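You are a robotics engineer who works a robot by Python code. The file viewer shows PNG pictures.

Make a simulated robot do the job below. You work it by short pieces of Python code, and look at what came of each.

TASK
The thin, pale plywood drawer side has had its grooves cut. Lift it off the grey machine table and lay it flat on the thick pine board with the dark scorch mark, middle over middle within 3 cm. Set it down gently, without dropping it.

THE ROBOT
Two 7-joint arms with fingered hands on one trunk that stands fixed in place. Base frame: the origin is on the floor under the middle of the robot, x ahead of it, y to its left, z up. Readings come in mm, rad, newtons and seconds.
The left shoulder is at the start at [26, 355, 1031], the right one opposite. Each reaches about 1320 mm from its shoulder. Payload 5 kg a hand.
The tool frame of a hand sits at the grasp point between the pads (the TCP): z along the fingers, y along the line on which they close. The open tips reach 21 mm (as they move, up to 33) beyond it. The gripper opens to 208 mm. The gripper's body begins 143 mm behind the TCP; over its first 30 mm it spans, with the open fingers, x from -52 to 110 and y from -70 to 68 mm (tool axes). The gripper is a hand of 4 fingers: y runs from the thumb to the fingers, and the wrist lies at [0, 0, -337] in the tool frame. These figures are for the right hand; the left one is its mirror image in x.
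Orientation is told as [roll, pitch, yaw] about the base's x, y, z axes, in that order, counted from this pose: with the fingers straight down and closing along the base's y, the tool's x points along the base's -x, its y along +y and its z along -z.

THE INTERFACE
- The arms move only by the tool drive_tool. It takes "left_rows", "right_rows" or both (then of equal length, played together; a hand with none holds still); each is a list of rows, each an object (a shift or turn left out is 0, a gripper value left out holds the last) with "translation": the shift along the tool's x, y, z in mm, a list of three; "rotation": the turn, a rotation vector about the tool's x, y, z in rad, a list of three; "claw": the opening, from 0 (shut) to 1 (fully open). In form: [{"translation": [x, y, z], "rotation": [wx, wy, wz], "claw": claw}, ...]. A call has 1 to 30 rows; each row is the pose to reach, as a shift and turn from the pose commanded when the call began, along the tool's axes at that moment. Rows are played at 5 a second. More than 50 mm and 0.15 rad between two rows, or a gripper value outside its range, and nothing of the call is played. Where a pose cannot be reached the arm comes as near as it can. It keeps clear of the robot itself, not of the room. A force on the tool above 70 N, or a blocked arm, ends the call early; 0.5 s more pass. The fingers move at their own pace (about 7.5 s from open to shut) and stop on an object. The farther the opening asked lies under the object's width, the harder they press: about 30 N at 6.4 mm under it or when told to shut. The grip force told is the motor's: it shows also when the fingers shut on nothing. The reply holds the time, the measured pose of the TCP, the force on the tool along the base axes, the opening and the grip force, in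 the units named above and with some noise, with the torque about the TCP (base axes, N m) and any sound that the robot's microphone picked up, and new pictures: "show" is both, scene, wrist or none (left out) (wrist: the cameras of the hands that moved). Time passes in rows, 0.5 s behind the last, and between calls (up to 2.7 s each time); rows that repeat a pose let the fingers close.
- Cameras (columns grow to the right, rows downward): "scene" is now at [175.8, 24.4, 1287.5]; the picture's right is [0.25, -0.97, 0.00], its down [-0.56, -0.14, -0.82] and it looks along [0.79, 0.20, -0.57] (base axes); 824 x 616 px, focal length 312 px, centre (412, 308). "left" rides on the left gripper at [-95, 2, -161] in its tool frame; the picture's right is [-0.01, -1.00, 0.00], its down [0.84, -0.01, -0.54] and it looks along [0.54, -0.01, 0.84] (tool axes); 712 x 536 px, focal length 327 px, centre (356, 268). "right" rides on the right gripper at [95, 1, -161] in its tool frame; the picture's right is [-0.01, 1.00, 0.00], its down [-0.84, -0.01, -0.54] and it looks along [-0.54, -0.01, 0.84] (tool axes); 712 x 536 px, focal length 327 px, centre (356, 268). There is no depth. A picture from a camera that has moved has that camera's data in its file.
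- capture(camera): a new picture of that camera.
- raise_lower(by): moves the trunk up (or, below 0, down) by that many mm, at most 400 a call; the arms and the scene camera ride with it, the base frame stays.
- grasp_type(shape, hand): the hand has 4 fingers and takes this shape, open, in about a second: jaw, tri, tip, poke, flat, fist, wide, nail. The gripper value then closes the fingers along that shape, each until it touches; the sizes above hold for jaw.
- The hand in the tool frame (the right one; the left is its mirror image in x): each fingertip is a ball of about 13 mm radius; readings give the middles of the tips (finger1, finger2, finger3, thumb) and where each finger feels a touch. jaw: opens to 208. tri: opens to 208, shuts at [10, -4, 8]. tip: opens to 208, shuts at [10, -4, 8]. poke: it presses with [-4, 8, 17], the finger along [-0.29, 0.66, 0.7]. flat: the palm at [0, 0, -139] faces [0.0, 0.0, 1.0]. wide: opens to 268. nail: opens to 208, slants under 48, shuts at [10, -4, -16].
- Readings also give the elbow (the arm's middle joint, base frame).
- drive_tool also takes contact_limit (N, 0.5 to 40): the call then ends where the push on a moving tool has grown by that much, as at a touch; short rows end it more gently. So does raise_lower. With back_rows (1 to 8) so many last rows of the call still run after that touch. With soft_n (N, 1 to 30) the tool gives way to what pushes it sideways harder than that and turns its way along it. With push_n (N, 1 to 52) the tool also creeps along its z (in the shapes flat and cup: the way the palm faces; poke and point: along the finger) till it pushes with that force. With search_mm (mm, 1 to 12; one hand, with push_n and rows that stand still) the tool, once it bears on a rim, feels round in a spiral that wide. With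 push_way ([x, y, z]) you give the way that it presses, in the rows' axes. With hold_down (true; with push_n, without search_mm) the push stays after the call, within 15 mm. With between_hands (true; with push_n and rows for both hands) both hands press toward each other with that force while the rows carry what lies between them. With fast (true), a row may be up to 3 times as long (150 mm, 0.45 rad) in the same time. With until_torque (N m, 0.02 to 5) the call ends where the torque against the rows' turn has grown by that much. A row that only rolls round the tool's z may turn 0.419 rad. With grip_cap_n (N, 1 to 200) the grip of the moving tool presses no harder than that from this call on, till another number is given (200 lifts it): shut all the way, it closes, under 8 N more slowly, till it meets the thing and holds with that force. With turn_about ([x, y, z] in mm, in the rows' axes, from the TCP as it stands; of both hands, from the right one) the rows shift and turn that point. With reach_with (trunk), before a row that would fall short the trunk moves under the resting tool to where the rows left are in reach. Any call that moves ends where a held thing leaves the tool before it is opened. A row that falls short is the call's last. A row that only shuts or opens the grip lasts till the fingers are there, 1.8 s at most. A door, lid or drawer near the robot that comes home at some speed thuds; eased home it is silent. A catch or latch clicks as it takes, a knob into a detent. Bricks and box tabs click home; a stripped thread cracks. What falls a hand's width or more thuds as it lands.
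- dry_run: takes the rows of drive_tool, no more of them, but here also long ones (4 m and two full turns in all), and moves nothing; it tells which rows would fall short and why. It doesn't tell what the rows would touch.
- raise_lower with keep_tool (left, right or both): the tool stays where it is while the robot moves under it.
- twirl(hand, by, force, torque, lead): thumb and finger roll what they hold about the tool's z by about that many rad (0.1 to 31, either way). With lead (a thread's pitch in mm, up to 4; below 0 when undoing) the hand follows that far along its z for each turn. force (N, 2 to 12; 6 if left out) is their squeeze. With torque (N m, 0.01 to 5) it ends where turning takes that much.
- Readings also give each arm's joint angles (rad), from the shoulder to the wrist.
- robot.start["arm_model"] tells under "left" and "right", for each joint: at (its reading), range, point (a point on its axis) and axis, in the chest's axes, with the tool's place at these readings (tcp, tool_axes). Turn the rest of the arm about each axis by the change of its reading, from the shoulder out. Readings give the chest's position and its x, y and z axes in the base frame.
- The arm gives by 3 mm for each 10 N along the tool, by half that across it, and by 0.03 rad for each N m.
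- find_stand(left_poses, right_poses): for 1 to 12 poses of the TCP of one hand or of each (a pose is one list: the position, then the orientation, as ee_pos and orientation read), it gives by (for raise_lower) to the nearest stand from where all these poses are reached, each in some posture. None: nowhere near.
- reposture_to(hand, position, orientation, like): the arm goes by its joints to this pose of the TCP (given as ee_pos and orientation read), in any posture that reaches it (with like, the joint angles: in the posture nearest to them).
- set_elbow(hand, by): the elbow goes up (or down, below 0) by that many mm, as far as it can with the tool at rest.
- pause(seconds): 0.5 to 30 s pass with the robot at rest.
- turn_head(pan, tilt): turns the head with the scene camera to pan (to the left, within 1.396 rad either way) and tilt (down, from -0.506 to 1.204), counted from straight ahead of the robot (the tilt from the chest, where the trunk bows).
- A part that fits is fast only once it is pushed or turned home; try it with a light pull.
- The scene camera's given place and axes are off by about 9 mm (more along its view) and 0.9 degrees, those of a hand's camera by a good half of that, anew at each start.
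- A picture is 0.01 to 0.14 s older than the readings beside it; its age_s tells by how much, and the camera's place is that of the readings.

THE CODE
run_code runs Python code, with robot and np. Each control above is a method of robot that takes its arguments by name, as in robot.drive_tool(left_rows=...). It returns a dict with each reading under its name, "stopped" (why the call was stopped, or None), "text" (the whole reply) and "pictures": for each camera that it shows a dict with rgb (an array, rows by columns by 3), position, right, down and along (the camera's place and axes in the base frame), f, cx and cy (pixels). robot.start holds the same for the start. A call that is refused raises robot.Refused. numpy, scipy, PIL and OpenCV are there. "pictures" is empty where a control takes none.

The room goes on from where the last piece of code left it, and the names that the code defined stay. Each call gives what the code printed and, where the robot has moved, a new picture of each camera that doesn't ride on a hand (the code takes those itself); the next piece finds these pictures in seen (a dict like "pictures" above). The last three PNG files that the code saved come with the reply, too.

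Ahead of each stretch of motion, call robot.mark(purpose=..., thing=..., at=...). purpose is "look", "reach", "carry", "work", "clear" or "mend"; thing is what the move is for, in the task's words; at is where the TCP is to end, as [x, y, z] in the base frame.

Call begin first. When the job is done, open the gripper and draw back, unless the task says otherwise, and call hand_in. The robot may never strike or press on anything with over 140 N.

Request:
begin()

```text
The code runs in /workdir/runs/start0.
clock: 0.0
left_ee_pos: [469.8, 325.9, 1192.6]
left_orientation: [-0.002, 0.001, 0.217]
left_contact_force: [0.5, 0.7, 0.8]
left_ft_torque: [0.01, -0.01, -0.04]
left_finger_gap: 207.8
left_gripper_force: 0.1
left_shape: jaw
left_fingertips: [[-28.4, 117.7, 7.7], [28.7, 116.6, 7.5], [28.4, -116.6, 8.6], [-29.4, -117.3, 8.4]]
left_joint angles: [-0.122, 2.529, 0.754, 1.798, -0.541, 1.665, -0.607]
left_elbow: [114.1, 629.5, 1453.0]
right_ee_pos: [449.3, -129.2, 1174.0]
right_orientation: [-0.001, 0.0, 0.215]
right_contact_force: [0.3, -0.1, 0.2]
right_ft_torque: [0.02, -0.03, 0.01]
right_finger_gap: 208.0
right_gripper_force: 0.1
right_shape: jaw
right_fingertips: [[29.6, 116.4, 9.1], [-29.0, 115.7, 9.1], [-28.9, -115.6, 9.2], [29.3, -116.8, 7.3]]
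right_joint angles: [2.142, 0.449, -1.187, 1.77, 2.244, -2.011, -0.208]
right_elbow: [423.8, -545.3, 1289.5]
trunk travel left (down, up): [-409.0, 212.0]
chest position: [4.5, 0.1, 1030.9]
chest axes: [[0.9997, 0.0, -0.0231], [0.0, 1.0, 0.0], [0.0231, 0.0, 0.9997]]
head pan, tilt: [0.251, 0.611]
at 0 s; pictures: scene
```

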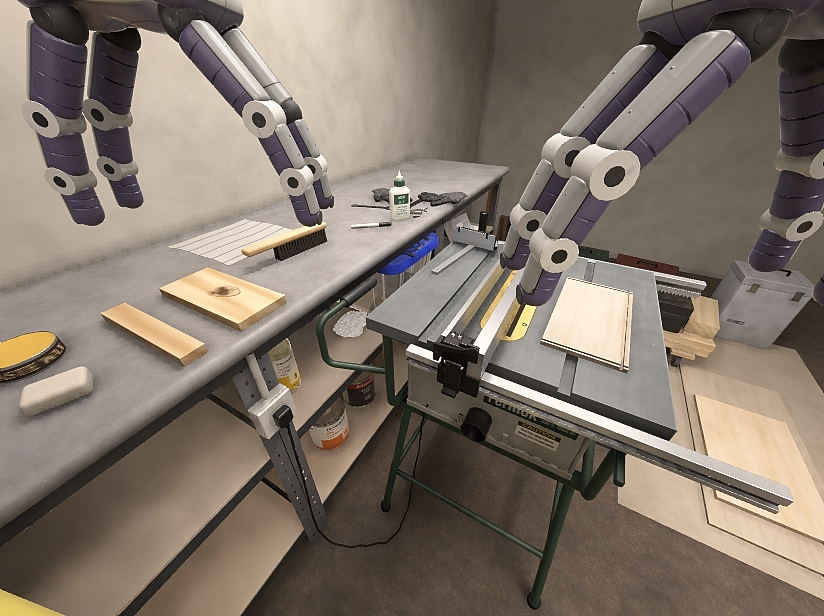

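```python
from PIL import Image
import json
print(robot.start.keys())
print(robot.start['text'])
print(robot.start['arm_model'])
P={}
for c in ['scene','left','right']:
    r=robot.capture(camera=c)
    p=r['pictures'][c]
    P[c]=p
    print(c,{k:v for k,v in p.items() if k!='rgb'})
    Image.fromarray(p['rgb']).save(f'{c}0.png')
```

```text
dict_keys(['stopped', 'text', 'clock', 'left_ee_pos', 'left_orientation', 'left_contact_force', 'left_ft_torque', 'left_finger_gap', 'left_gripper_force', 'left_shape', 'left_fingertips', 'left_joint angles', 'left_elbow', 'right_ee_pos', 'right_orientation', 'right_contact_force', 'right_ft_torque', 'right_finger_gap', 'right_gripper_force', 'right_shape', 'right_fingertips', 'right_joint angles', 'right_elbow', 'trunk travel left (down, up)', 'chest position', 'chest axes', 'head pan, tilt', 'pictures', 'arm_model'])
clock: 0.0
left_ee_pos: [469.8, 325.9, 1192.6]
left_orientation: [-0.002, 0.001, 0.217]
left_contact_force: [0.5, 0.7, 0.8]
left_ft_torque: [0.01, -0.01, -0.04]
left_finger_gap: 207.8
left_gripper_force: 0.1
left_shape: jaw
left_fingertips: [[-28.4, 117.7, 7.7], [28.7, 116.6, 7.5], [28.4, -116.6, 8.6], [-29.4, -117.3, 8.4]]
left_joint angles: [-0.122, 2.529, 0.754, 1.798, -0.541, 1.665, -0.607]
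left_elbow: [114.1, 629.5, 1453.0]
right_ee_pos: [449.3, -129.2, 1174.0]
right_orientation: [-0.001, 0.0, 0.215]
right_contact_force: [0.3, -0.1, 0.2]
right_ft_torque: [0.02, -0.03, 0.01]
right_finger_gap: 208.0
right_gripper_force: 0.1
right_shape: jaw
right_fingertips: [[29.6, 116.4, 9.1], [-29.0, 115.7, 9.1], [-28.9, -115.6, 9.2], [29.3, -116.8, 7.3]]
right_joint angles: [2.142, 0.449, -1.187, 1.77, 2.244, -2.011, -0.208]
right_elbow: [423.8, -545.3, 1289.5]
trunk travel left (down, up): [-409.0, 212.0]
chest position: [4.5, 0.1, 1030.9]
chest axes: [[0.9997, 0.0, -0.0231], [0.0, 1.0, 0.0], [0.0231, 0.0, 0.9997]]
head pan, tilt: [0.251, 0.611]
{'left': {'at': [-0.12147, 2.52933, 0.75468, 1.79839, -0.54158, 1.6647, -0.6079], 'range': [[-1.15192, 2.96706], [-0.40143, 2.56563], [-2.56563, 2.56563], [0.03491, 2.51327], [-2.86234, 2.86234], [-2.00713, 2.00713], [-3.00197, 3.00197]], 'point': [[20.0, 268.6, 0.0], [20.0, 355.3, 0.0], [35.2, 443.2, 124.2], [99.2, 627.3, 425.2], [218.9, 541.7, 473.9], [452.0, 325.5, 509.6], [453.3, 325.5, 454.6]], 'axis': [[0.0, -1.0, 0.0], [0.9926, 0.0, -0.1212], [-0.0992, -0.5747, -0.8124], [0.6292, 0.5962, -0.4986], [-0.7286, 0.6758, -0.1114], [0.6786, 0.7343, 0.016], [-0.0239, 0.0003, 0.9997]], 'slides': [False, False, False, False, False, False, False], 'tcp': [460.0, 325.4, 172.5], 'tool_axes': [[-0.9763, -0.2151, -0.0232], [-0.215, 0.9766, -0.0054], [0.0239, -0.0003, -0.9997]]}, 'right': {'at': [2.14134, 0.4489, -1.18682, 1.77029, 2.24449, -2.0101, -0.20735], 'range': [[-1.15192, 2.96706], [-0.40143, 2.56563], [-2.56563, 2.56563], [0.03491, 2.51327], [-2.86234, 2.86234], [-2.00713, 2.00713], [-3.00197, 3.00197]], 'point': [[20.0, -268.6, 0.0], [20.0, -355.3, 0.0], [136.0, -421.7, 74.4], [411.5, -545.4, 267.7], [437.6, -418.8, 353.4], [432.3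, -129.4, 489.6], [433.6, -129.4, 434.6]], 'axis': [[0.0, -1.0, 0.0], [0.54, 0.0, -0.8416], [0.7583, -0.4339, 0.4865], [-0.6375, -0.3375, 0.6926], [-0.0167, 0.9048, 0.4255], [0.9997, 0.0075, 0.0231], [0.0231, 0.0006, -0.9997]], 'slides': [False, False, False, False, False, False, False], 'tcp': [440.1, -129.2, 152.5], 'tool_axes': [[-0.9767, -0.2132, -0.0227], [-0.2132, 0.977, -0.0043], [0.0231, 0.0006, -0.9997]]}}
scene {'position': array([ 175.8,   24.4, 1287.5]), 'right': array([ 0.2486, -0.9686,  0.    ]), 'down': array([-0.5555, -0.1426, -0.8192]), 'along': array([ 0.7935,  0.2036, -0.5735]), 'f': 312.2, 'cx': 412.0, 'cy': 308.0, 'age_s': 0.079}
left {'position': array([ 563.8,  347.6, 1355.7]), 'right': array([ 2.284e-01, -9.736e-01,  9.000e-04]), 'down': array([-0.8214, -0.1921,  0.537 ]), 'along': array([-0.5227, -0.1234, -0.8435]), 'f': 327.4, 'cx': 356.0, 'cy': 268.0, 'age_s': 0.099}
right {'position': array([ 357.9, -149. , 1334.2]), 'right': array([-2.000e-01,  9.798e-01, -3.000e-04]), 'down': array([0.8251, 0.1686, 0.5392]), 'along': array([ 0.5283,  0.1076, -0.8422]), 'f': 327.4, 'cx': 356.0, 'cy': 268.0, 'age_s': 0.102}
at 0 s; pictures: scene0.png, left0.png, right0.png
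```

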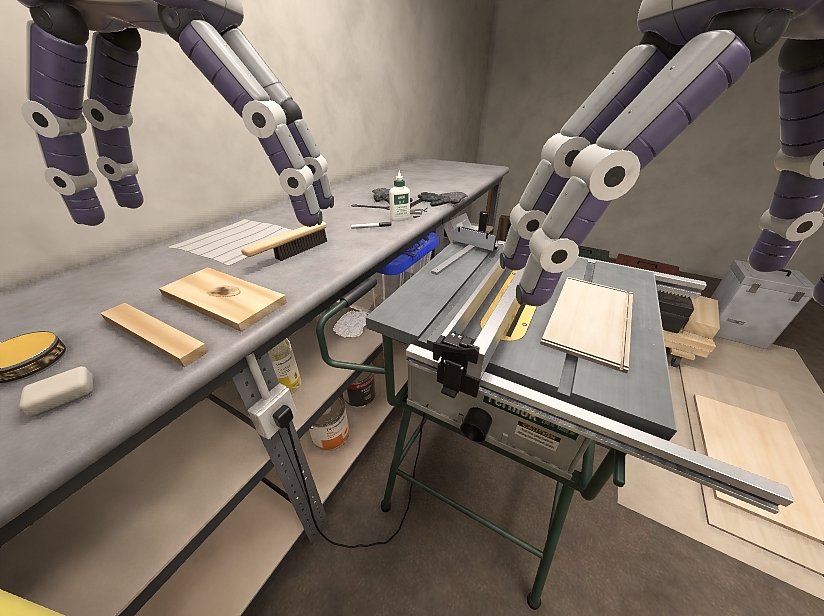

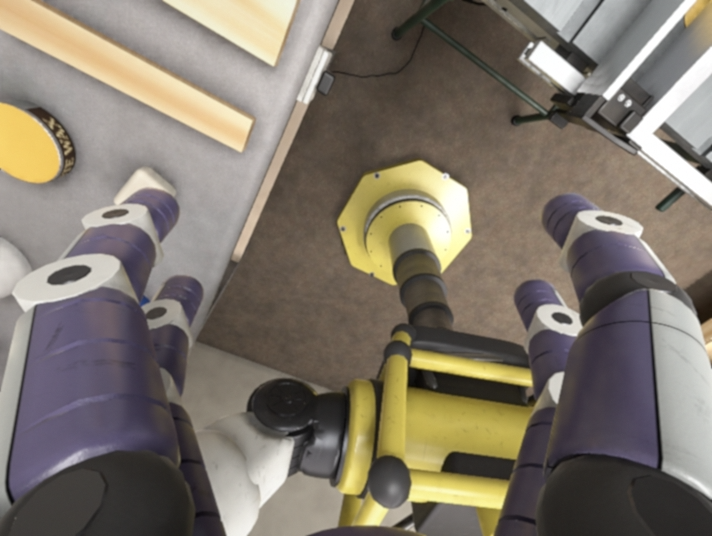

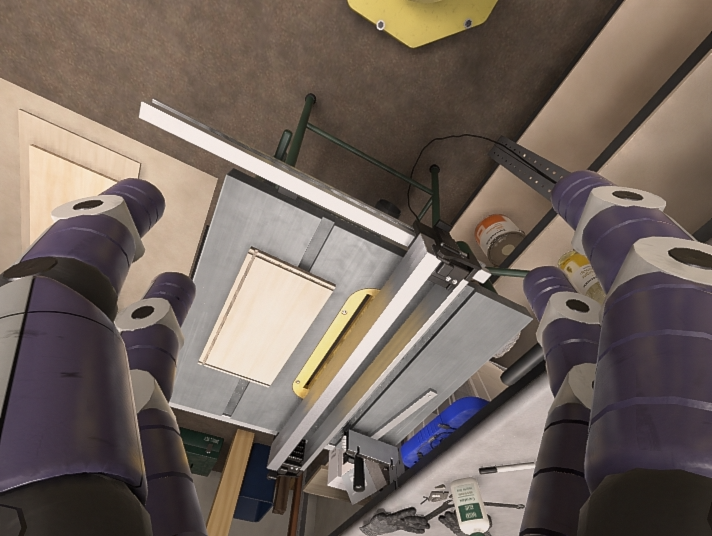

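```python
import cv2
def crop(p,box,s,name,grid=True):
    x0,y0,x1,y1=box
    im=Image.fromarray(p['rgb']).crop(box).resize(((x1-x0)*s,(y1-y0)*s),Image.BICUBIC)
    a=np.array(im)
    if grid:
        for x in range((x0//10+1)*10,x1,10):
            X=int((x-x0+0.5)*s)
            cv2.line(a,(X,0),(X,8),(255,0,0),1)
            if x%20==0: cv2.putText(a,str(x),(X-12,20),cv2.FONT_HERSHEY_SIMPLEX,0.4,(255,0,0),1)
        for y in range((y0//10+1)*10,y1,10):
            Y=int((y-y0+0.5)*s)
            cv2.line(a,(0,Y),(8,Y),(255,0,0),1)
            if y%20==0: cv2.putText(a,str(y),(10,Y+4),cv2.FONT_HERSHEY_SIMPLEX,0.4,(255,0,0),1)
    Image.fromarray(a).save(name)
crop(P['scene'],(520,255,660,395),7,'a.png')
crop(P['right'],(185,235,355,405),6,'b.png')
crop(P['scene'],(140,245,300,345),7,'c.png')
```

```text
at 0 s; pictures: a.png, b.png, c.png
```

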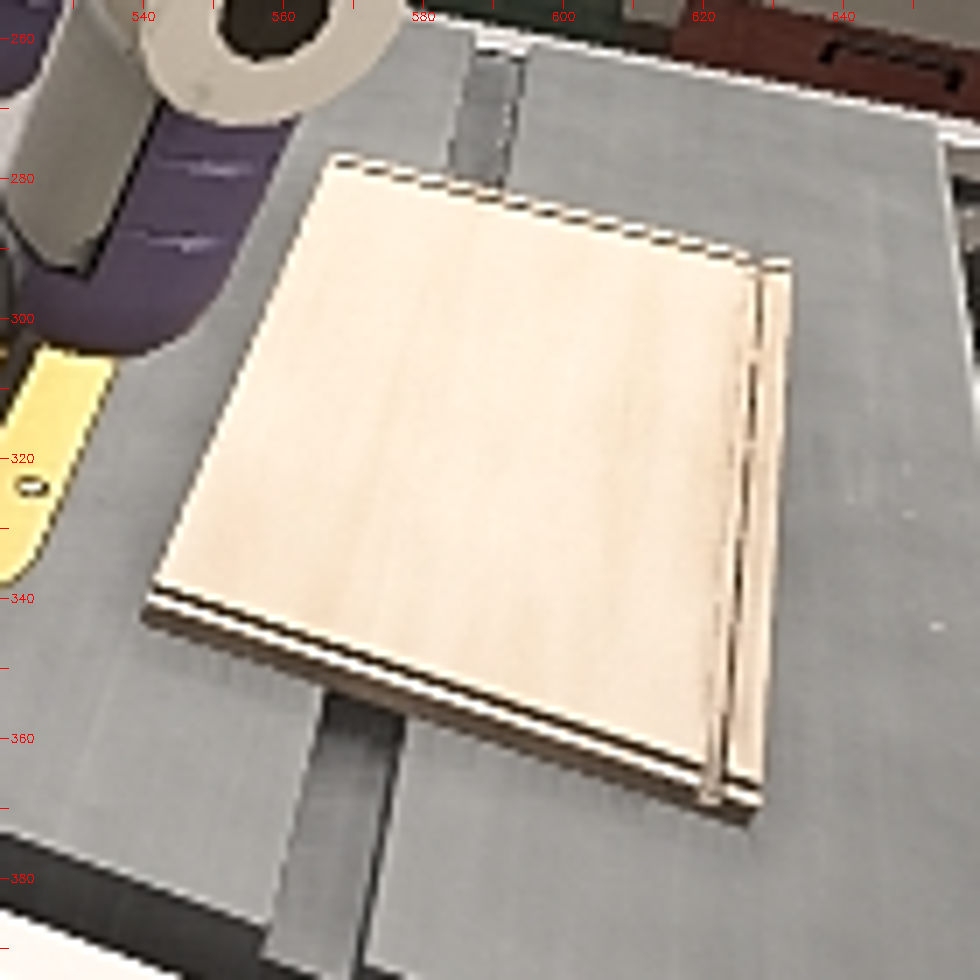

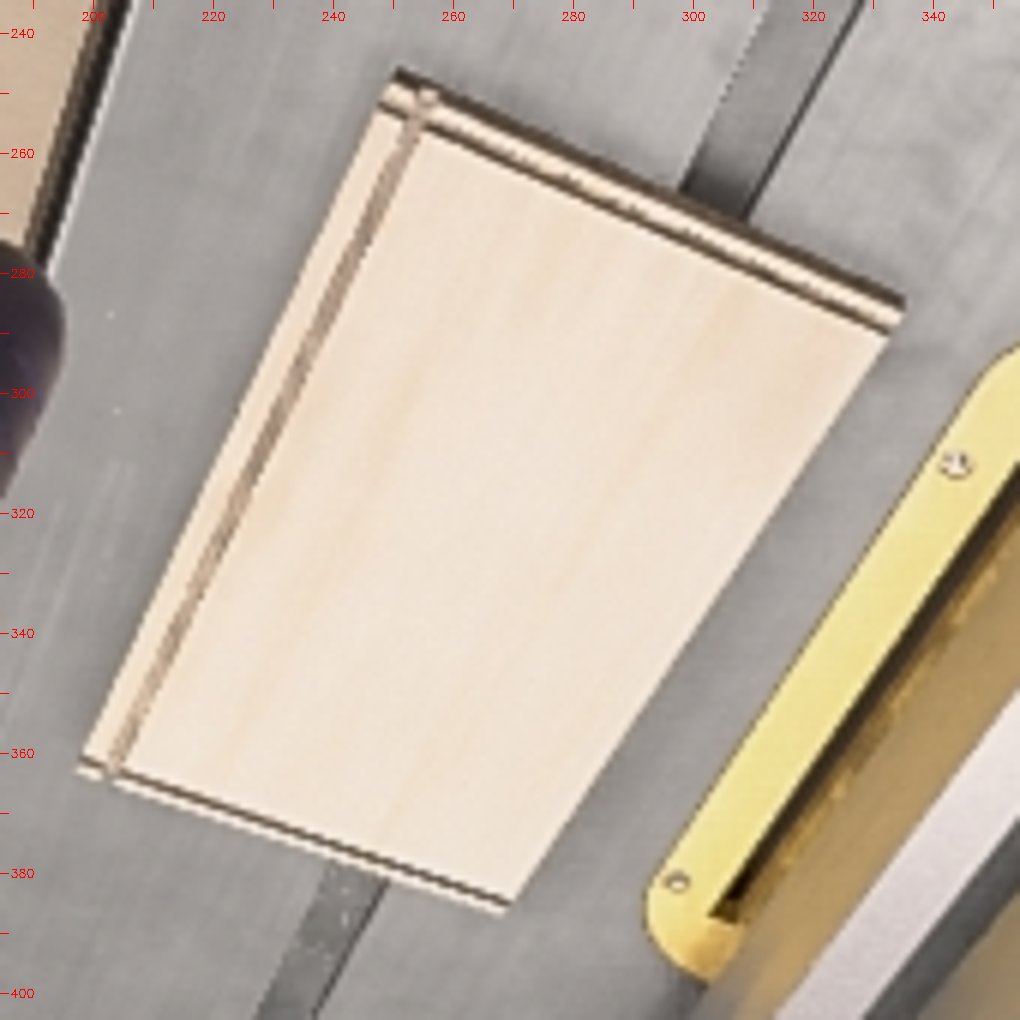

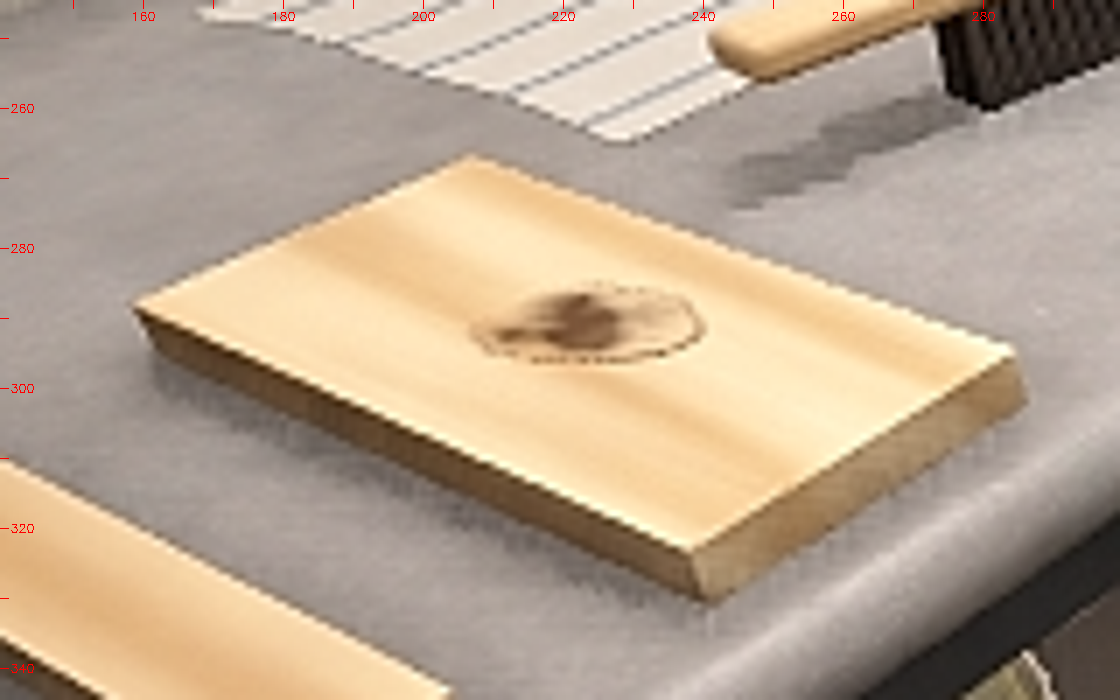

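```python
def ray(p,u,v):
    d=p['along']+p['right']*(u-p['cx'])/p['f']+p['down']*(v-p['cy'])/p['f']
    return np.array(p['position'],float),d/np.linalg.norm(d)
def tri(*obs):
    A=np.zeros((3,3));b=np.zeros(3);R=[]
    for p,u,v in obs:
        o,d=ray(p,u,v);M=np.eye(3)-np.outer(d,d);A+=M;b+=M@o;R.append((o,M))
    x=np.linalg.solve(A,b)
    return x,[np.linalg.norm(M@(x-o)) for o,M in R]
def onz(p,u,v,z):
    o,d=ray(p,u,v);return o+d*(z-o[2])/d[2]
def proj(p,X):
    d=np.array(X)-p['position'];z=d@p['along']
    return np.array([p['cx']+p['f']*(d@p['right'])/z,p['cy']+p['f']*(d@p['down'])/z])
np.set_printoptions(precision=1,suppress=True)
def cp(box,s,X,Y): return (box[0]+X/s,box[1]+Y/s)   # continuous px coords (edge origin)
bs=(520,255);br=(185,235)
S=[cp(bs,7,146,600),cp(bs,7,763,805),cp(bs,7,793,259),cp(bs,7,330,153)]  # near-left, near-right, far-right, far-left
Rr=[cp(br,6,906,312),cp(br,6,390,80),cp(br,6,76,770),cp(br,6,505,916)]
W=[]
for s,r in zip(S,Rr):
    x,e=tri((P['scene'],*s),(P['right'],*r));W.append(x);print(x,e)
W=np.array(W)
print([np.linalg.norm(W[i]-W[(i+1)%4]) for i in range(4)])
for z in [800,820,840,860]:
    A=np.array([onz(P['scene'],*s,z) for s in S]);B=np.array([onz(P['right'],*s,z) for s in Rr])
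    print(z,A.mean(0),B.mean(0),np.array([np.linalg.norm(A[i]-A[(i+1)%4]) for i in range(4)]),np.array([np.linalg.norm(B[i]-B[(i+1)%4]) for i in range(4)]))
crop(P['left'],(150,0,350,170),5,'a.png')
crop(P['scene'],(0,270,230,430),5,'b.png')
```

```text
[ 698.  -112.   871.9] [np.float64(5.538471526698151), np.float64(5.5384715266981575)]
[ 647.9 -258.7  876.2] [np.float64(7.462038312353861), np.float64(7.4620383123539336)]
[ 964.8 -361.8  861.3] [np.float64(9.925656339753218), np.float64(9.925656339753328)]
[1027.2 -212.3  851.5] [np.float64(7.16228987117117), np.float64(7.162289871171471)]
[np.float64(155.07381153850363), np.float64(333.5120182973828), np.float64(162.30154967561873), np.float64(344.69470718967995)]
800 [ 942.3 -271.4  800. ] [ 889.3 -253.7  800. ] [181.5 364.6 181.6 360.1] [180.9 360.9 181.3 361.7]
820 [ 910.8 -259.3  820. ] [ 869.4 -249.8  820. ] [174.  349.6 174.2 345.4] [174.1 347.4 174.5 348.1]
840 [ 879.4 -247.2  840. ] [ 849.5 -245.8  840. ] [166.6 334.7 166.7 330.6] [167.4 333.9 167.7 334.6]
860 [ 847.9 -235.   860. ] [ 829.6 -241.9  860. ] [159.1 319.7 159.3 315.8] [160.6 320.4 160.9 321.1]
at 0 s; pictures: a.png, b.png
```

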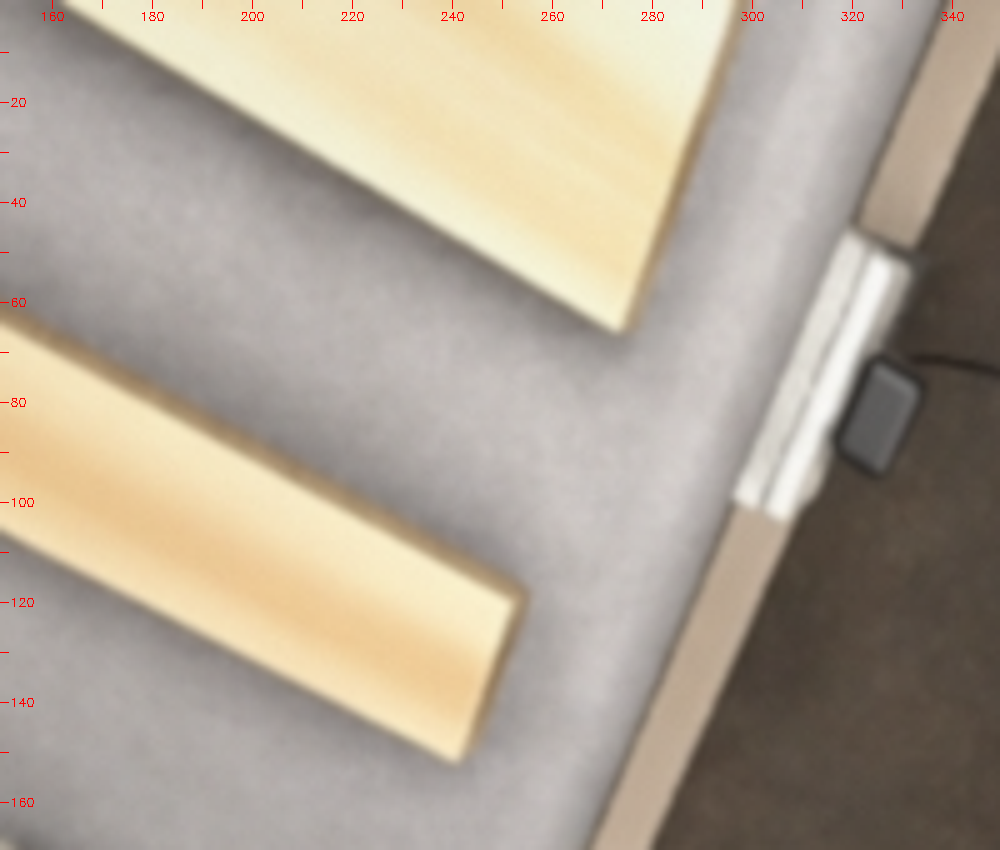

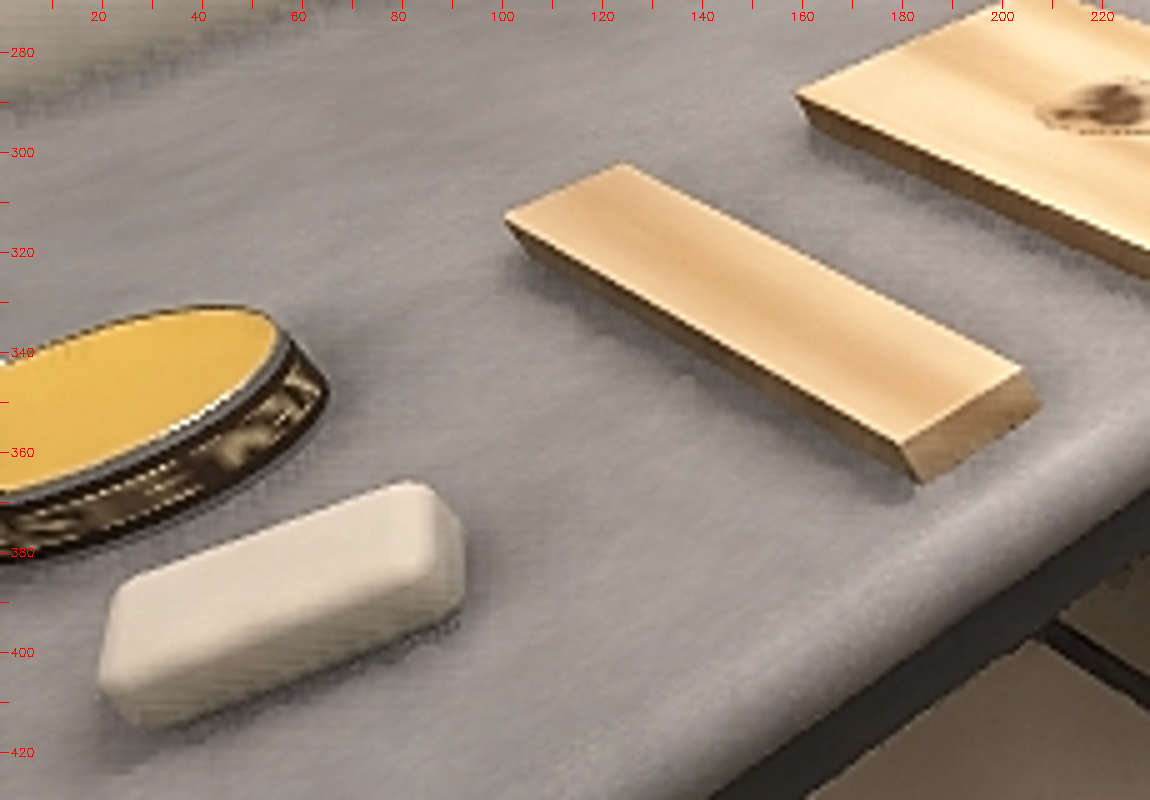

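```python
bl=(150,0);b2=(0,270);b3=(140,245)
pairs=[(cp(b3,7,692,553),cp(bl,5,620,334)),(cp(b2,5,901,447),cp(bl,5,456,764)),(cp(b2,5,1022,368),cp(bl,5,517,600))]
for s,l in pairs:
    print(tri((P['scene'],*s),(P['left'],*l)))
PS=[cp(b3,7,692,553),cp(b3,7,1015,351),cp(b3,7,473,154),cp(b3,7,131,305)]
for z in [880,900,920,940,960]:
    A=np.array([onz(P['scene'],*s,z) for s in PS])
    print(z,A.mean(0),np.array([np.linalg.norm(A[i]-A[(i+1)%4]) for i in range(4)]))
    print(A)
for k in ['left','right']:
    print(robot.start[k+'_ee_pos'])
print([m for m in dir(robot) if not m.startswith('_')])
```

```text
(array([533.9, 436. , 938.3]), [np.float64(4.7530543388868844), np.float64(4.75305433888681)])
(array([433.7, 466.3, 936.2]), [np.float64(3.520404531895317), np.float64(3.520404531895324)])
(array([474.2, 455. , 937.6]), [np.float64(5.257986793001339), np.float64(5.257986793001214)])
880 [690.6 641.6 880. ] [128.3 303.1 130.3 302. ]
[[591.  510.  880. ]
 [715.8 480.  880. ]
 [791.2 773.6 880. ]
 [664.3 802.9 880. ]]
900 [665.3 611.3 900. ] [122.  288.2 123.9 287.1]
[[570.7 486.2 900. ]
 [689.3 457.6 900. ]
 [761.  736.8 900. ]
 [640.3 764.7 900. ]]
920 [640.1 581.  920. ] [115.7 273.3 117.5 272.3]
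[[550.3 462.3 920. ]
 [662.8 435.3 920. ]
 [730.8 700.  920. ]
 [616.3 726.5 920. ]]
940 [614.8 550.8 940. ] [109.4 258.5 111.1 257.5]
[[529.9 438.5 940. ]
 [636.3 412.9 940. ]
 [700.6 663.3 940. ]
 [592.4 688.3 940. ]]
960 [589.5 520.5 960. ] [103.1 243.6 104.7 242.7]
[[509.5 414.7 960. ]
 [609.8 390.6 960. ]
 [670.4 626.5 960. ]
 [568.4 650.1 960. ]]
[469.8, 325.9, 1192.6]
[449.3, -129.2, 1174.0]
['Refused', 'start']
at 0 s; pictures: none, as the robot has not moved
```

```python
def fs(**k):
    try:
        r=robot.find_stand(**k);print(r if not isinstance(r,dict) else r['text'])
    except robot.Refused as e: print('ref',e)
pick=[835,-240,880,0,0,-0.305];pre=[835,-240,1000,0,0,-0.305]
pl=[615,550,968,0,0,1.33];pl2=[615,550,1050,0,0,1.33]
fs(left_poses=[pick])
fs(left_poses=[pick,pre])
fs(left_poses=[pick,pre,pl,pl2])
fs(left_poses=[pl,pl2])
fs(right_poses=[pick,pre])
fs(right_poses=[pl])
fs(right_poses=[[615,550,968,0,0,0.5]])
# thickness
for nm,p,top,bot,z in [('ply',P['scene'],cp(bs,7,763,805),cp(bs,7,749,829),860),('ply',P['scene'],cp(bs,7,146,600),cp(bs,7,141,622),860),('ply',P['right'],cp(br,6,390,80),cp(br,6,397,65),860),('pine',P['scene'],cp(b3,7,692,553),cp(b3,7,708,604),938),('strip',P['scene'],cp(b2,5,901,447),cp(b2,5,922,485),937)]:
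    X=onz(p,*top,z)
    ts=np.arange(3,35,.1);e=[np.linalg.norm(proj(p,X-[0,0,t])-bot) for t in ts]
    print(nm,ts[np.argmin(e)],min(e))
```

```text
by: None
by: None
by: None
by: 0.0
by: 200.0
by: None
by: None
ply 9.200000000000006 0.062157332523751135
ply 8.500000000000005 0.24045212985855086
ply 8.200000000000005 0.19150438107417503
pine 16.500000000000014 0.6172591181241392
strip 16.70000000000001 0.24139178079729795
at 0 s; pictures: scene
```

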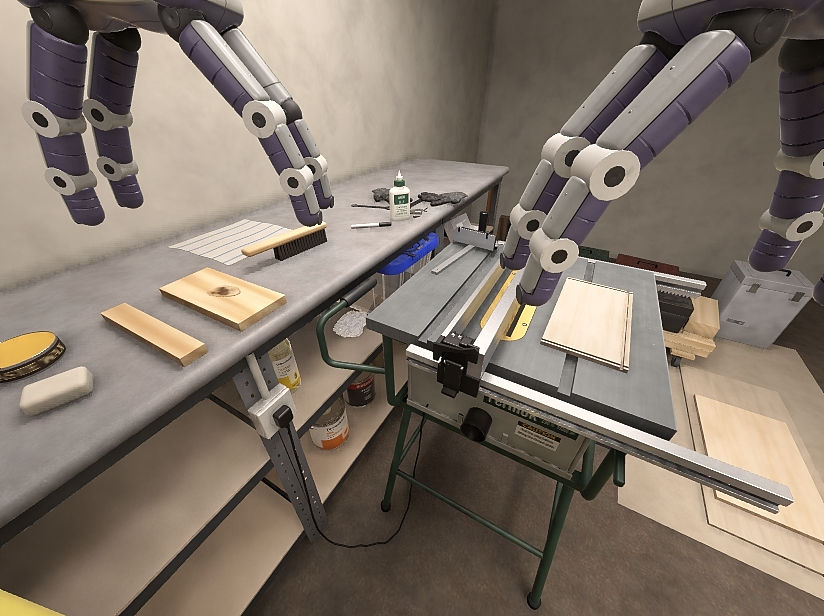

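```python
def fsb(**k):
    try:
        r=robot.find_stand(**k);return r['by']
    except robot.Refused as e: return str(e)
u=np.array([np.cos(-0.305),np.sin(-0.305)])
for off in [10,20,30,40,50,60,70,80,100]:
    c=np.array([835,-240])-off*u
    print(off,[fsb(left_poses=[[c[0],c[1],z,0,0,-0.305]]) for z in [880,920,960,1000]], [fsb(left_poses=[[c[0],c[1],880,0,p,-0.305]]) for p in [-0.03,-0.06,-0.1]])
```

```text
10 [None, None, None, None] [None, None, None]
20 [None, None, None, None] [None, None, None]
30 [None, None, None, None] [None, None, None]
40 [None, None, None, None] [None, None, None]
50 [None, None, None, None] [None, None, 200.0]
60 [None, None, None, None] [None, None, 100.0]
70 [None, None, None, None] [None, 100.0, 100.0]
80 [None, None, None, None] [100.0, 100.0, 100.0]
100 [100.0, 100.0, 200.0, 200.0] [100.0, 100.0, 100.0]
at 0 s; pictures: scene
```

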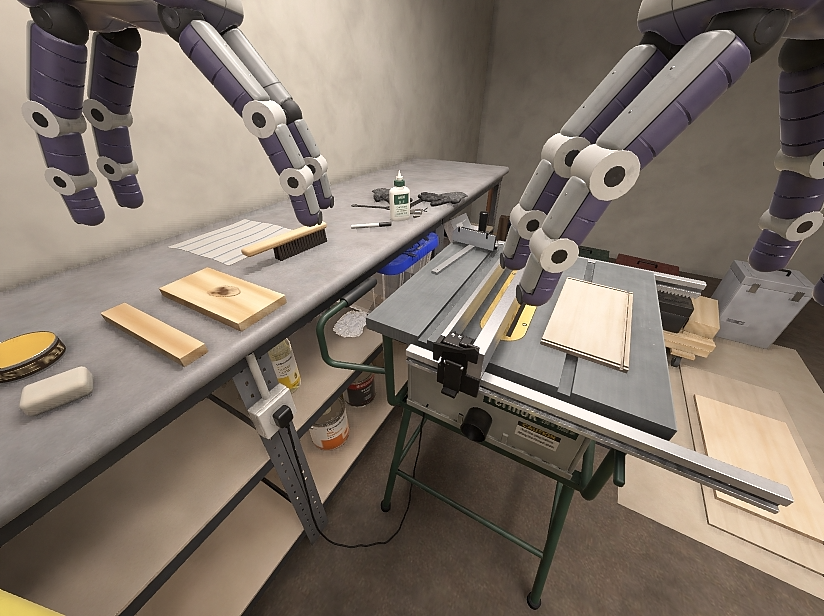

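```python
from scipy.spatial.transform import Rotation as Rot
from scipy.optimize import least_squares
AM=robot.start['arm_model']
R0=np.diag([-1.,1,-1])
def Rof(o): return Rot.from_euler('xyz',o).as_matrix()@R0
def oOf(R): return Rot.from_matrix(R@R0.T).as_euler('xyz')
CH=np.array(robot.start['chest position']);CA=np.array(robot.start['chest axes']).T
def fk(h,q,dz=0,pts=False):
    m=AM[h];R=np.eye(3);t=np.zeros(3);PT=[]
    for i in range(7):
        a=np.array(m['axis'][i]);a=a/np.linalg.norm(a);p=np.array(m['point'][i])
        PT.append(R@p+t)
        Ri=Rot.from_rotvec(a*(q[i]-m['at'][i])).as_matrix()
        t=t+R@(p-Ri@p);R=R@Ri
    X=R@np.array(m['tcp'])+t;T=R@np.array(m['tool_axes']).T
    c=CH+[0,0,dz]
    if pts: return np.array([CA@p+c for p in PT+[X]])
    return CA@X+c,CA@T
def ik(h,pos,o,dz,q0,margin=0.0):
    rg=np.array(AM[h]['range']);Rt=Rof(o)
    def f(q):
        X,T=fk(h,q,dz)
        return np.r_[X-pos,1000*Rot.from_matrix(T@Rt.T).as_rotvec(),0.1*(q-q0)]
    s=least_squares(f,np.clip(q0,rg[:,0]+margin+1e-3,rg[:,1]-margin-1e-3),bounds=(rg[:,0]+margin,rg[:,1]-margin))
    return s.x,np.linalg.norm(s.fun[:6])
np.set_printoptions(precision=2,suppress=True)
qL=np.array(robot.start['left_joint angles']);qR=np.array(robot.start['right_joint angles'])
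print(fk('left',qL),Rof(robot.start['left_orientation']))
rng=np.random.default_rng(0)
for off in [0,20,40,60,80,100]:
    c=np.array([835,-240])-off*u
    res=[]
    for k in range(6):
        rg=np.array(AM['left']['range'])
        q0=qL if k==0 else rng.uniform(rg[:,0],rg[:,1])
        res.append(ik('left',np.r_[c,881],[0,0,-0.305],190,q0))
    b=min(res,key=lambda r:r[1])
    print(off,res[0],b)
def rowto(cur_p,cur_R,p,R,claw=None):
    d={'translation':[float(x) for x in cur_R.T@(np.array(p)-cur_p)],'rotation':[float(x) for x in Rot.from_matrix(cur_R.T@R).as_rotvec()]}
    if claw is not None:d['claw']=float(claw)
    return d
Lp=np.array(robot.start['left_ee_pos']);LR=Rof(robot.start['left_orientation'])
for off in [0,60,80]:
    c=np.array([835,-240])-off*u
    r=robot.dry_run(left_rows=[rowto(Lp,LR,np.r_[c,881],Rof([0,0,-0.305]))]);print(off,r['text'])
```

```text
(array([ 468.43,  325.74, 1192.48]), array([[-0.98, -0.22, -0.  ],
       [-0.22,  0.98, -0.  ],
       [ 0.  , -0.  , -1.  ]])) [[-0.98 -0.22 -0.  ]
 [-0.22  0.98 -0.  ]
 [ 0.   -0.   -1.  ]]
0 (array([-1.15,  2.57,  1.23,  1.87, -1.3 ,  1.23, -0.66]), np.float64(449.8523013701625)) (array([ 1.59, -0.4 , -1.57,  0.47, -1.57,  1.56, -1.  ]), np.float64(34.05042358088313))
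20 (array([-1.15,  2.57,  1.23,  1.89, -1.3 ,  1.23, -0.65]), np.float64(437.31726457287806)) (array([ 1.59, -0.4 , -1.57,  0.49,  1.57, -1.56,  2.16]), np.float64(17.36295202205665))
40 (array([-1.15,  2.57,  1.23,  1.91, -1.3 ,  1.23, -0.63]), np.float64(425.01635865115355)) (array([ 1.59, -0.4 , -1.57,  0.51, -1.57,  1.57, -0.96]), np.float64(0.9397897948713679))
60 (array([-1.15,  2.57,  1.23,  1.92, -1.31,  1.23, -0.61]), np.float64(412.9595212601684)) (array([ 1.63, -0.33, -1.67,  0.68,  1.67, -1.53,  2.27]), np.float64(4.124633792520537e-05))
80 (array([-1.15,  2.57,  1.24,  1.94, -1.31,  1.23, -0.59]), np.float64(401.1570483983529)) (array([ 1.25, -0.4 , -0.81,  0.81,  0.68, -1.9 ,  2.19]), np.float64(0.00019089580020886))
100 (array([-1.15,  2.57,  1.24,  1.96, -1.31,  1.23, -0.58]), np.float64(389.61960431821353)) (array([ 1.22, -0.37, -0.83,  0.92, -2.44,  1.95, -0.91]), np.float64(5.7867453427123166e-05))
0 left hand would fall short: row 1 (row 1: joint 2 at its end (1 is at the shoulder); short by 569.0 mm and 0.401 rad; no clear posture reaches the last pose from here; it does with the tool turned by [-0.157, -0.506, 0.0] rad about the base axes; with reach_with the robot looks for a place from which the rows are in reach)
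left fingertips at the last pose, as now bent (base frame): [[898.0, -137.0, 873.0], [843.0, -120.0, 873.0], [772.0, -343.0, 873.0], [828.0, -360.0, 873.0]]
60 left hand would fall short: row 1 (row 1: joint 2 at its end (1 is at the shoulder); short by 525.0 mm and 0.401 rad; no clear posture reaches the last pose from here; it does with the tool turned by [-0.087, -0.244, 0.0] rad about the base axes; with reach_with the robot looks for a place from which the rows are in reach)
left fingertips at the last pose, as now bent (base frame): [[841.0, -119.0, 873.0], [785.0, -102.0, 873.0], [715.0, -325.0, 873.0], [770.0, -342.0, 873.0]]
80 left hand would fall short: row 1 (row 1: joint 2 at its end (1 is at the shoulder); short by 511.0 mm and 0.384 rad; no clear posture reaches the last pose from here; it does with the tool turned by [-0.087, -0.244, 0.0] rad about the base axes; with reach_with the robot looks for a place from which the rows are in reach)
left fingertips at the last pose, as now bent (base frame): [[822.0, -113.0, 873.0], [766.0, -96.0, 873.0], [696.0, -319.0, 873.0], [751.0, -336.0, 873.0]]
at 0 s; pictures: scene
```

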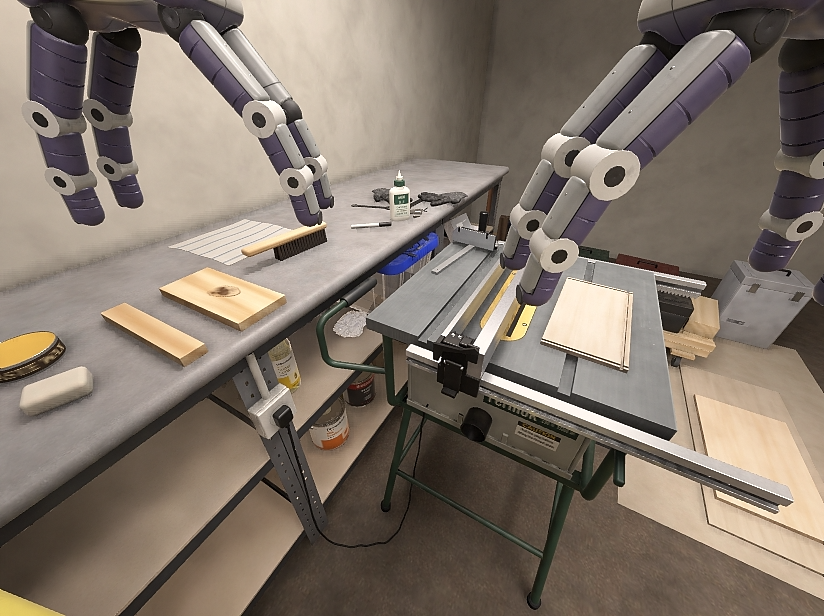

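```python
robot.mark(purpose="reach",thing="plywood drawer side",at=[780,-222,881])
r=robot.raise_lower(by=200)
print(r['text'])
st=r
P1={}
for c in ['scene','left','right']:
    p=robot.capture(camera=c)['pictures'][c]
    P1[c]=p
    print(c,{k:v for k,v in p.items() if k!='rgb'})
    if c!='scene': Image.fromarray(p['rgb']).save(f'{c}1.png')
```

```text
clock: 3.0
left_ee_pos: [470.2, 326.2, 1392.3]
left_orientation: [-0.002, 0.001, 0.217]
left_contact_force: [0.7, 0.0, 0.7]
left_ft_torque: [-0.02, -0.03, 0.0]
left_finger_gap: 207.8
left_gripper_force: 0.0
left_shape: jaw
left_fingertips: [[-28.4, 117.7, 7.7], [28.7, 116.6, 7.5], [28.4, -116.6, 8.6], [-29.4, -117.3, 8.4]]
left_joint angles: [-0.126, 2.56, 0.705, 1.789, -0.52, 1.644, -0.648]
left_elbow: [104.3, 615.5, 1659.7]
right_ee_pos: [451.2, -129.2, 1372.2]
right_orientation: [-0.001, 0.0, 0.215]
right_contact_force: [0.9, 0.2, 0.3]
right_ft_torque: [-0.01, 0.02, -0.02]
right_finger_gap: 208.0
right_gripper_force: 0.2
right_shape: jaw
right_fingertips: [[29.6, 116.4, 9.1], [-29.0, 115.7, 9.1], [-28.9, -115.6, 9.2], [29.3, -116.8, 7.3]]
right_joint angles: [2.117, 0.449, -1.194, 1.761, 2.238, -2.011, -0.22]
right_elbow: [418.7, -545.6, 1490.2]
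trunk travel left (down, up): [-609.0, 12.0]
chest position: [1.0, 0.2, 1231.7]
chest axes: [[1.0, 0.0, 0.0001], [0.0, 1.0, 0.0], [-0.0001, 0.0, 1.0]]
head pan, tilt: [0.251, 0.611]
scene {'position': array([ 165.5,   24.5, 1488.7]), 'right': array([ 0.25, -0.97,  0.  ]), 'down': array([-0.56, -0.14, -0.82]), 'along': array([ 0.79,  0.2 , -0.57]), 'f': 312.2, 'cx': 412.0, 'cy': 308.0, 'age_s': 0.085}
left {'position': array([ 563.9,  347.6, 1554.1]), 'right': array([ 0.23, -0.97,  0.  ]), 'down': array([-0.82, -0.19,  0.54]), 'along': array([-0.53, -0.12, -0.84]), 'f': 327.4, 'cx': 356.0, 'cy': 268.0, 'age_s': 0.105}
right {'position': array([ 357. , -147.6, 1532.5]), 'right': array([-0.2 ,  0.98,  0.  ]), 'down': array([0.83, 0.17, 0.54]), 'along': array([ 0.53,  0.11, -0.84]), 'f': 327.4, 'cx': 356.0, 'cy': 268.0, 'age_s': 0.108}
at 3 s; pictures: scene, left1.png, right1.png
```

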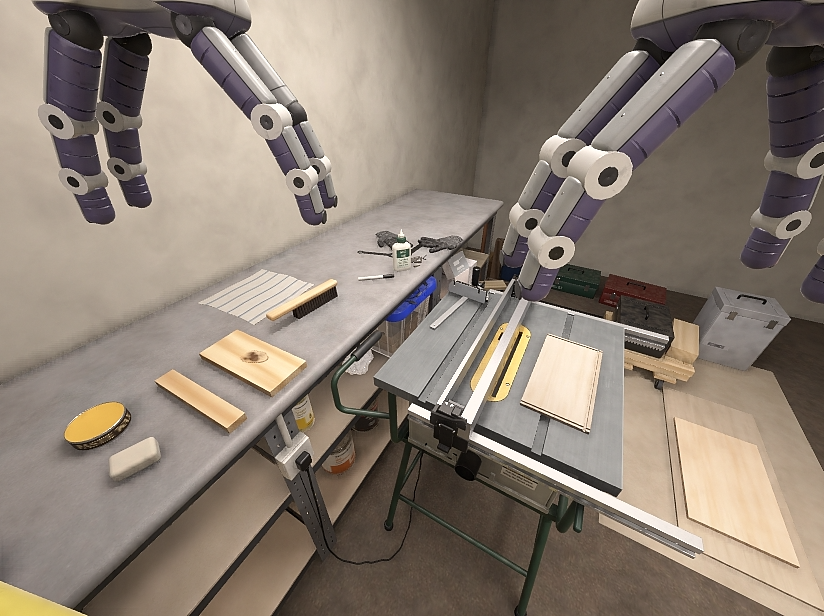

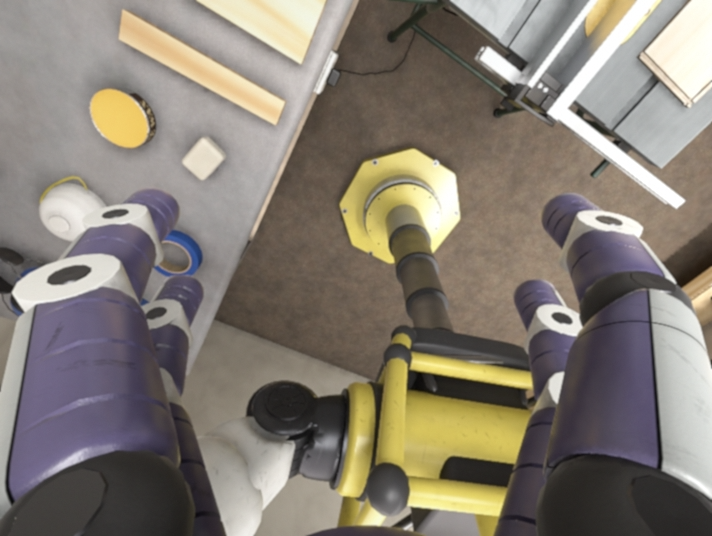

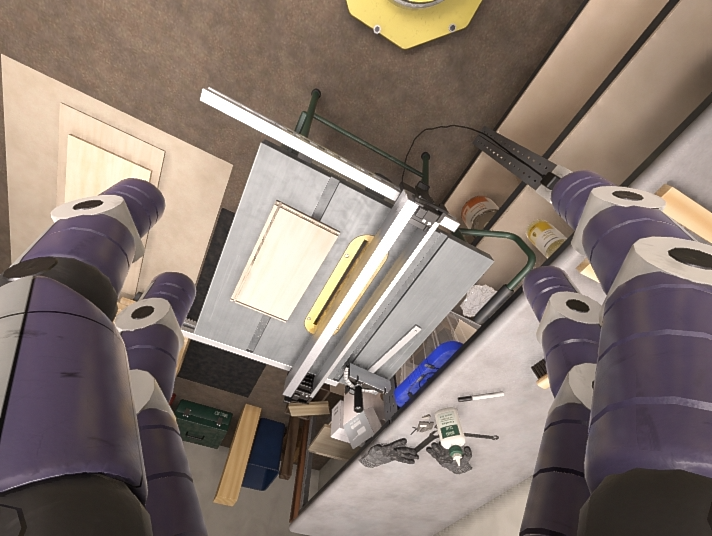

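```python
crop(P1['scene'],(505,322,625,442),8,'a.png')
crop(P1['right'],(220,190,355,330),7,'b.png')
crop(P1['scene'],(145,320,315,440),7,'c.png')
```

```text
at 3 s; pictures: a.png, b.png, c.png
```

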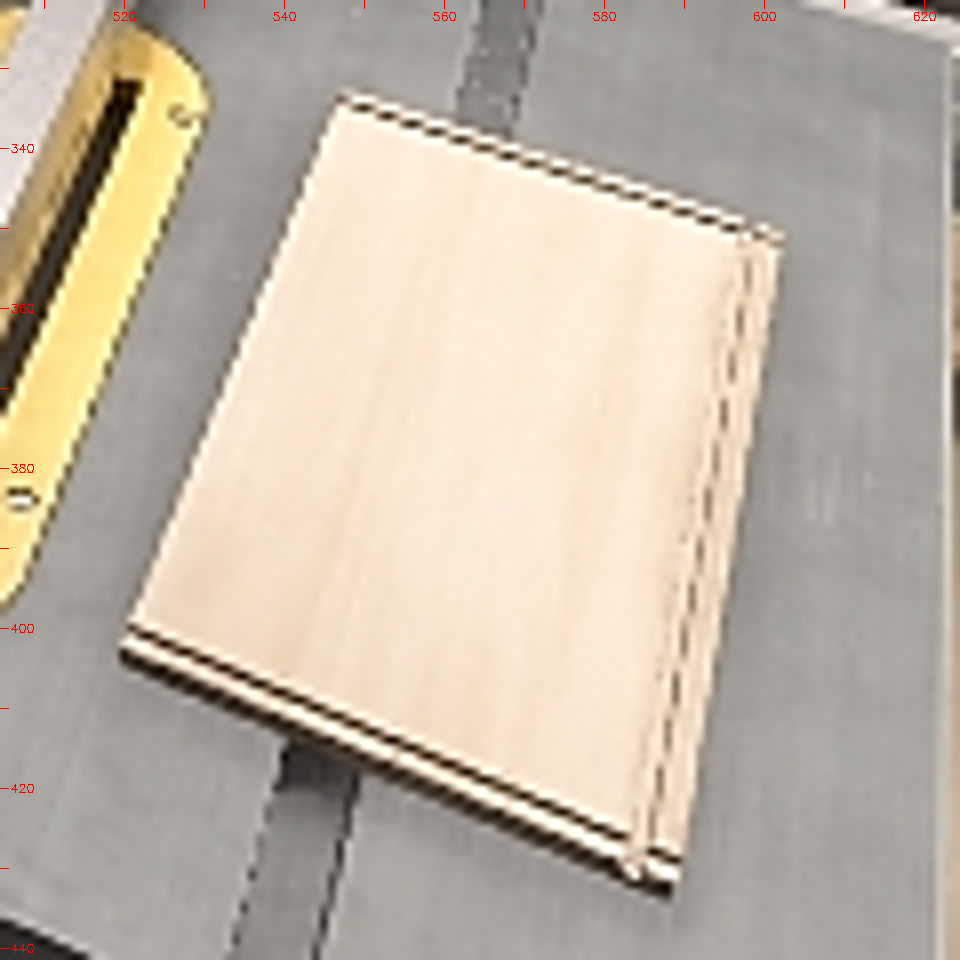

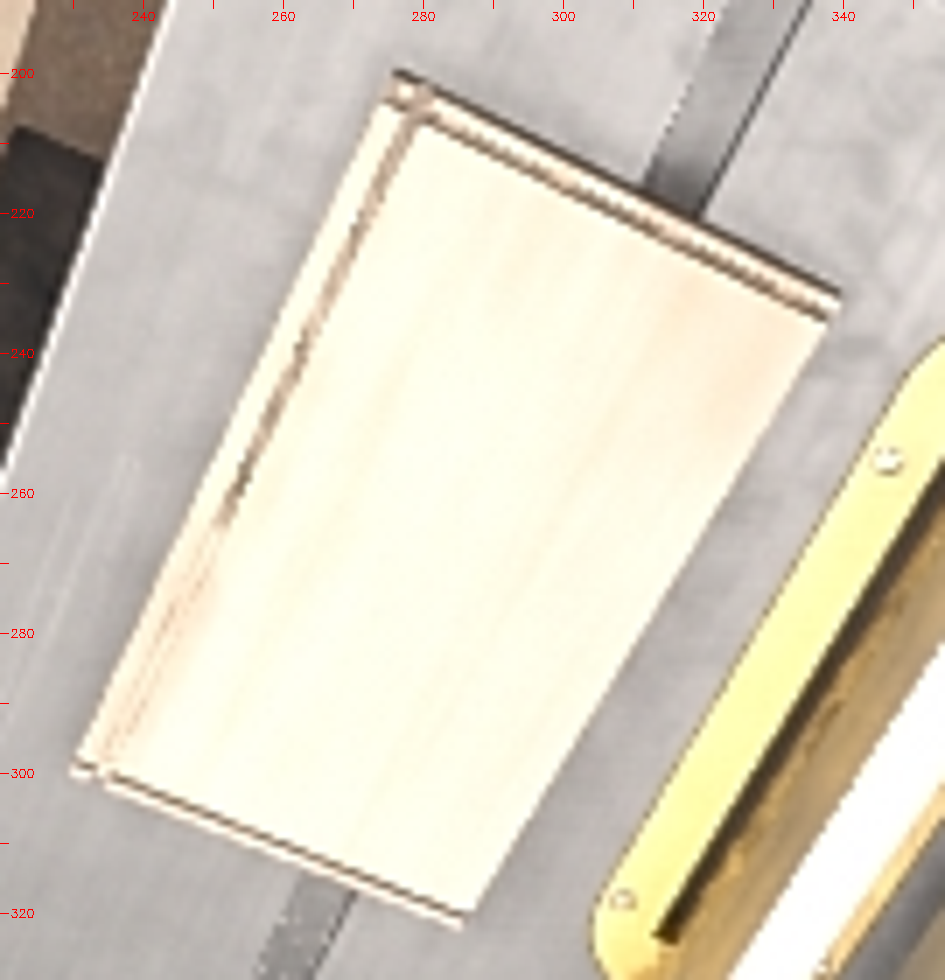

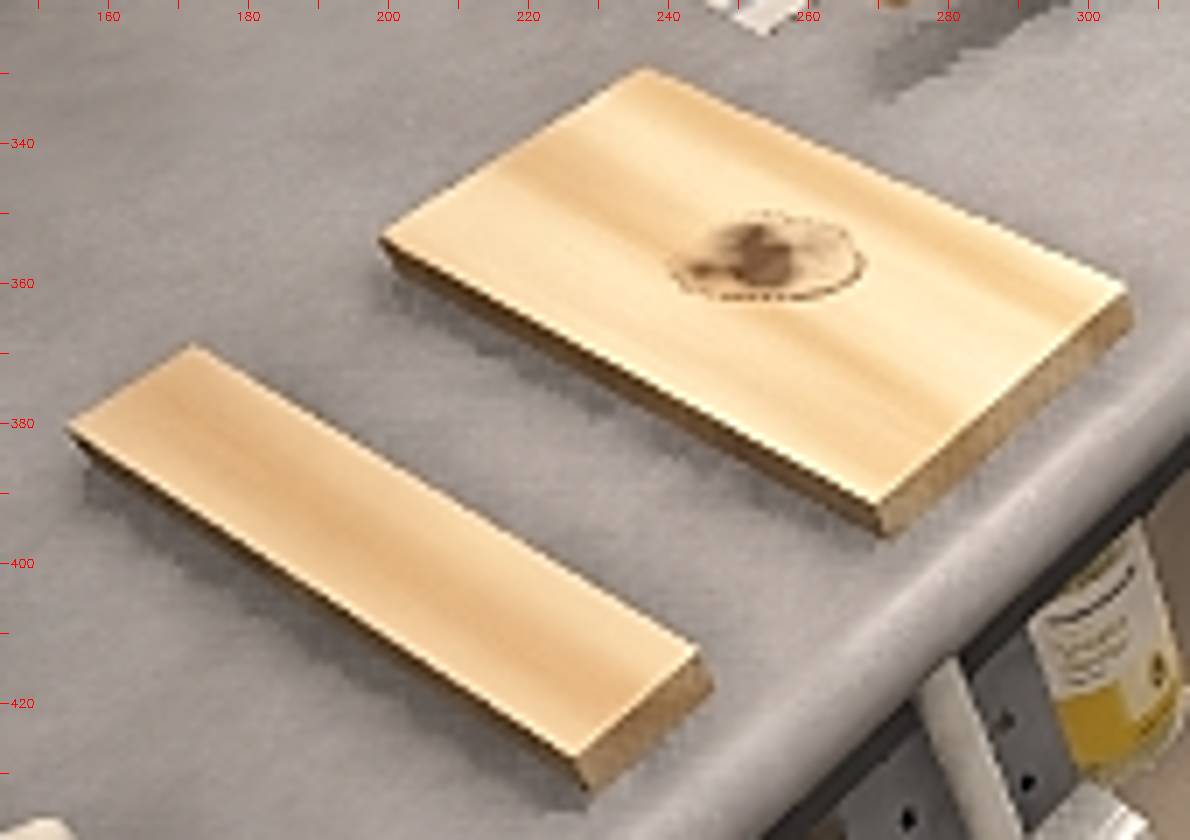

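```python
crop(P1['left'],(105,0,345,140),5,'a.png')
crop(P1['left'],(600,0,712,220),5,'b.png')
```

```text
at 3 s; pictures: a.png, b.png
```

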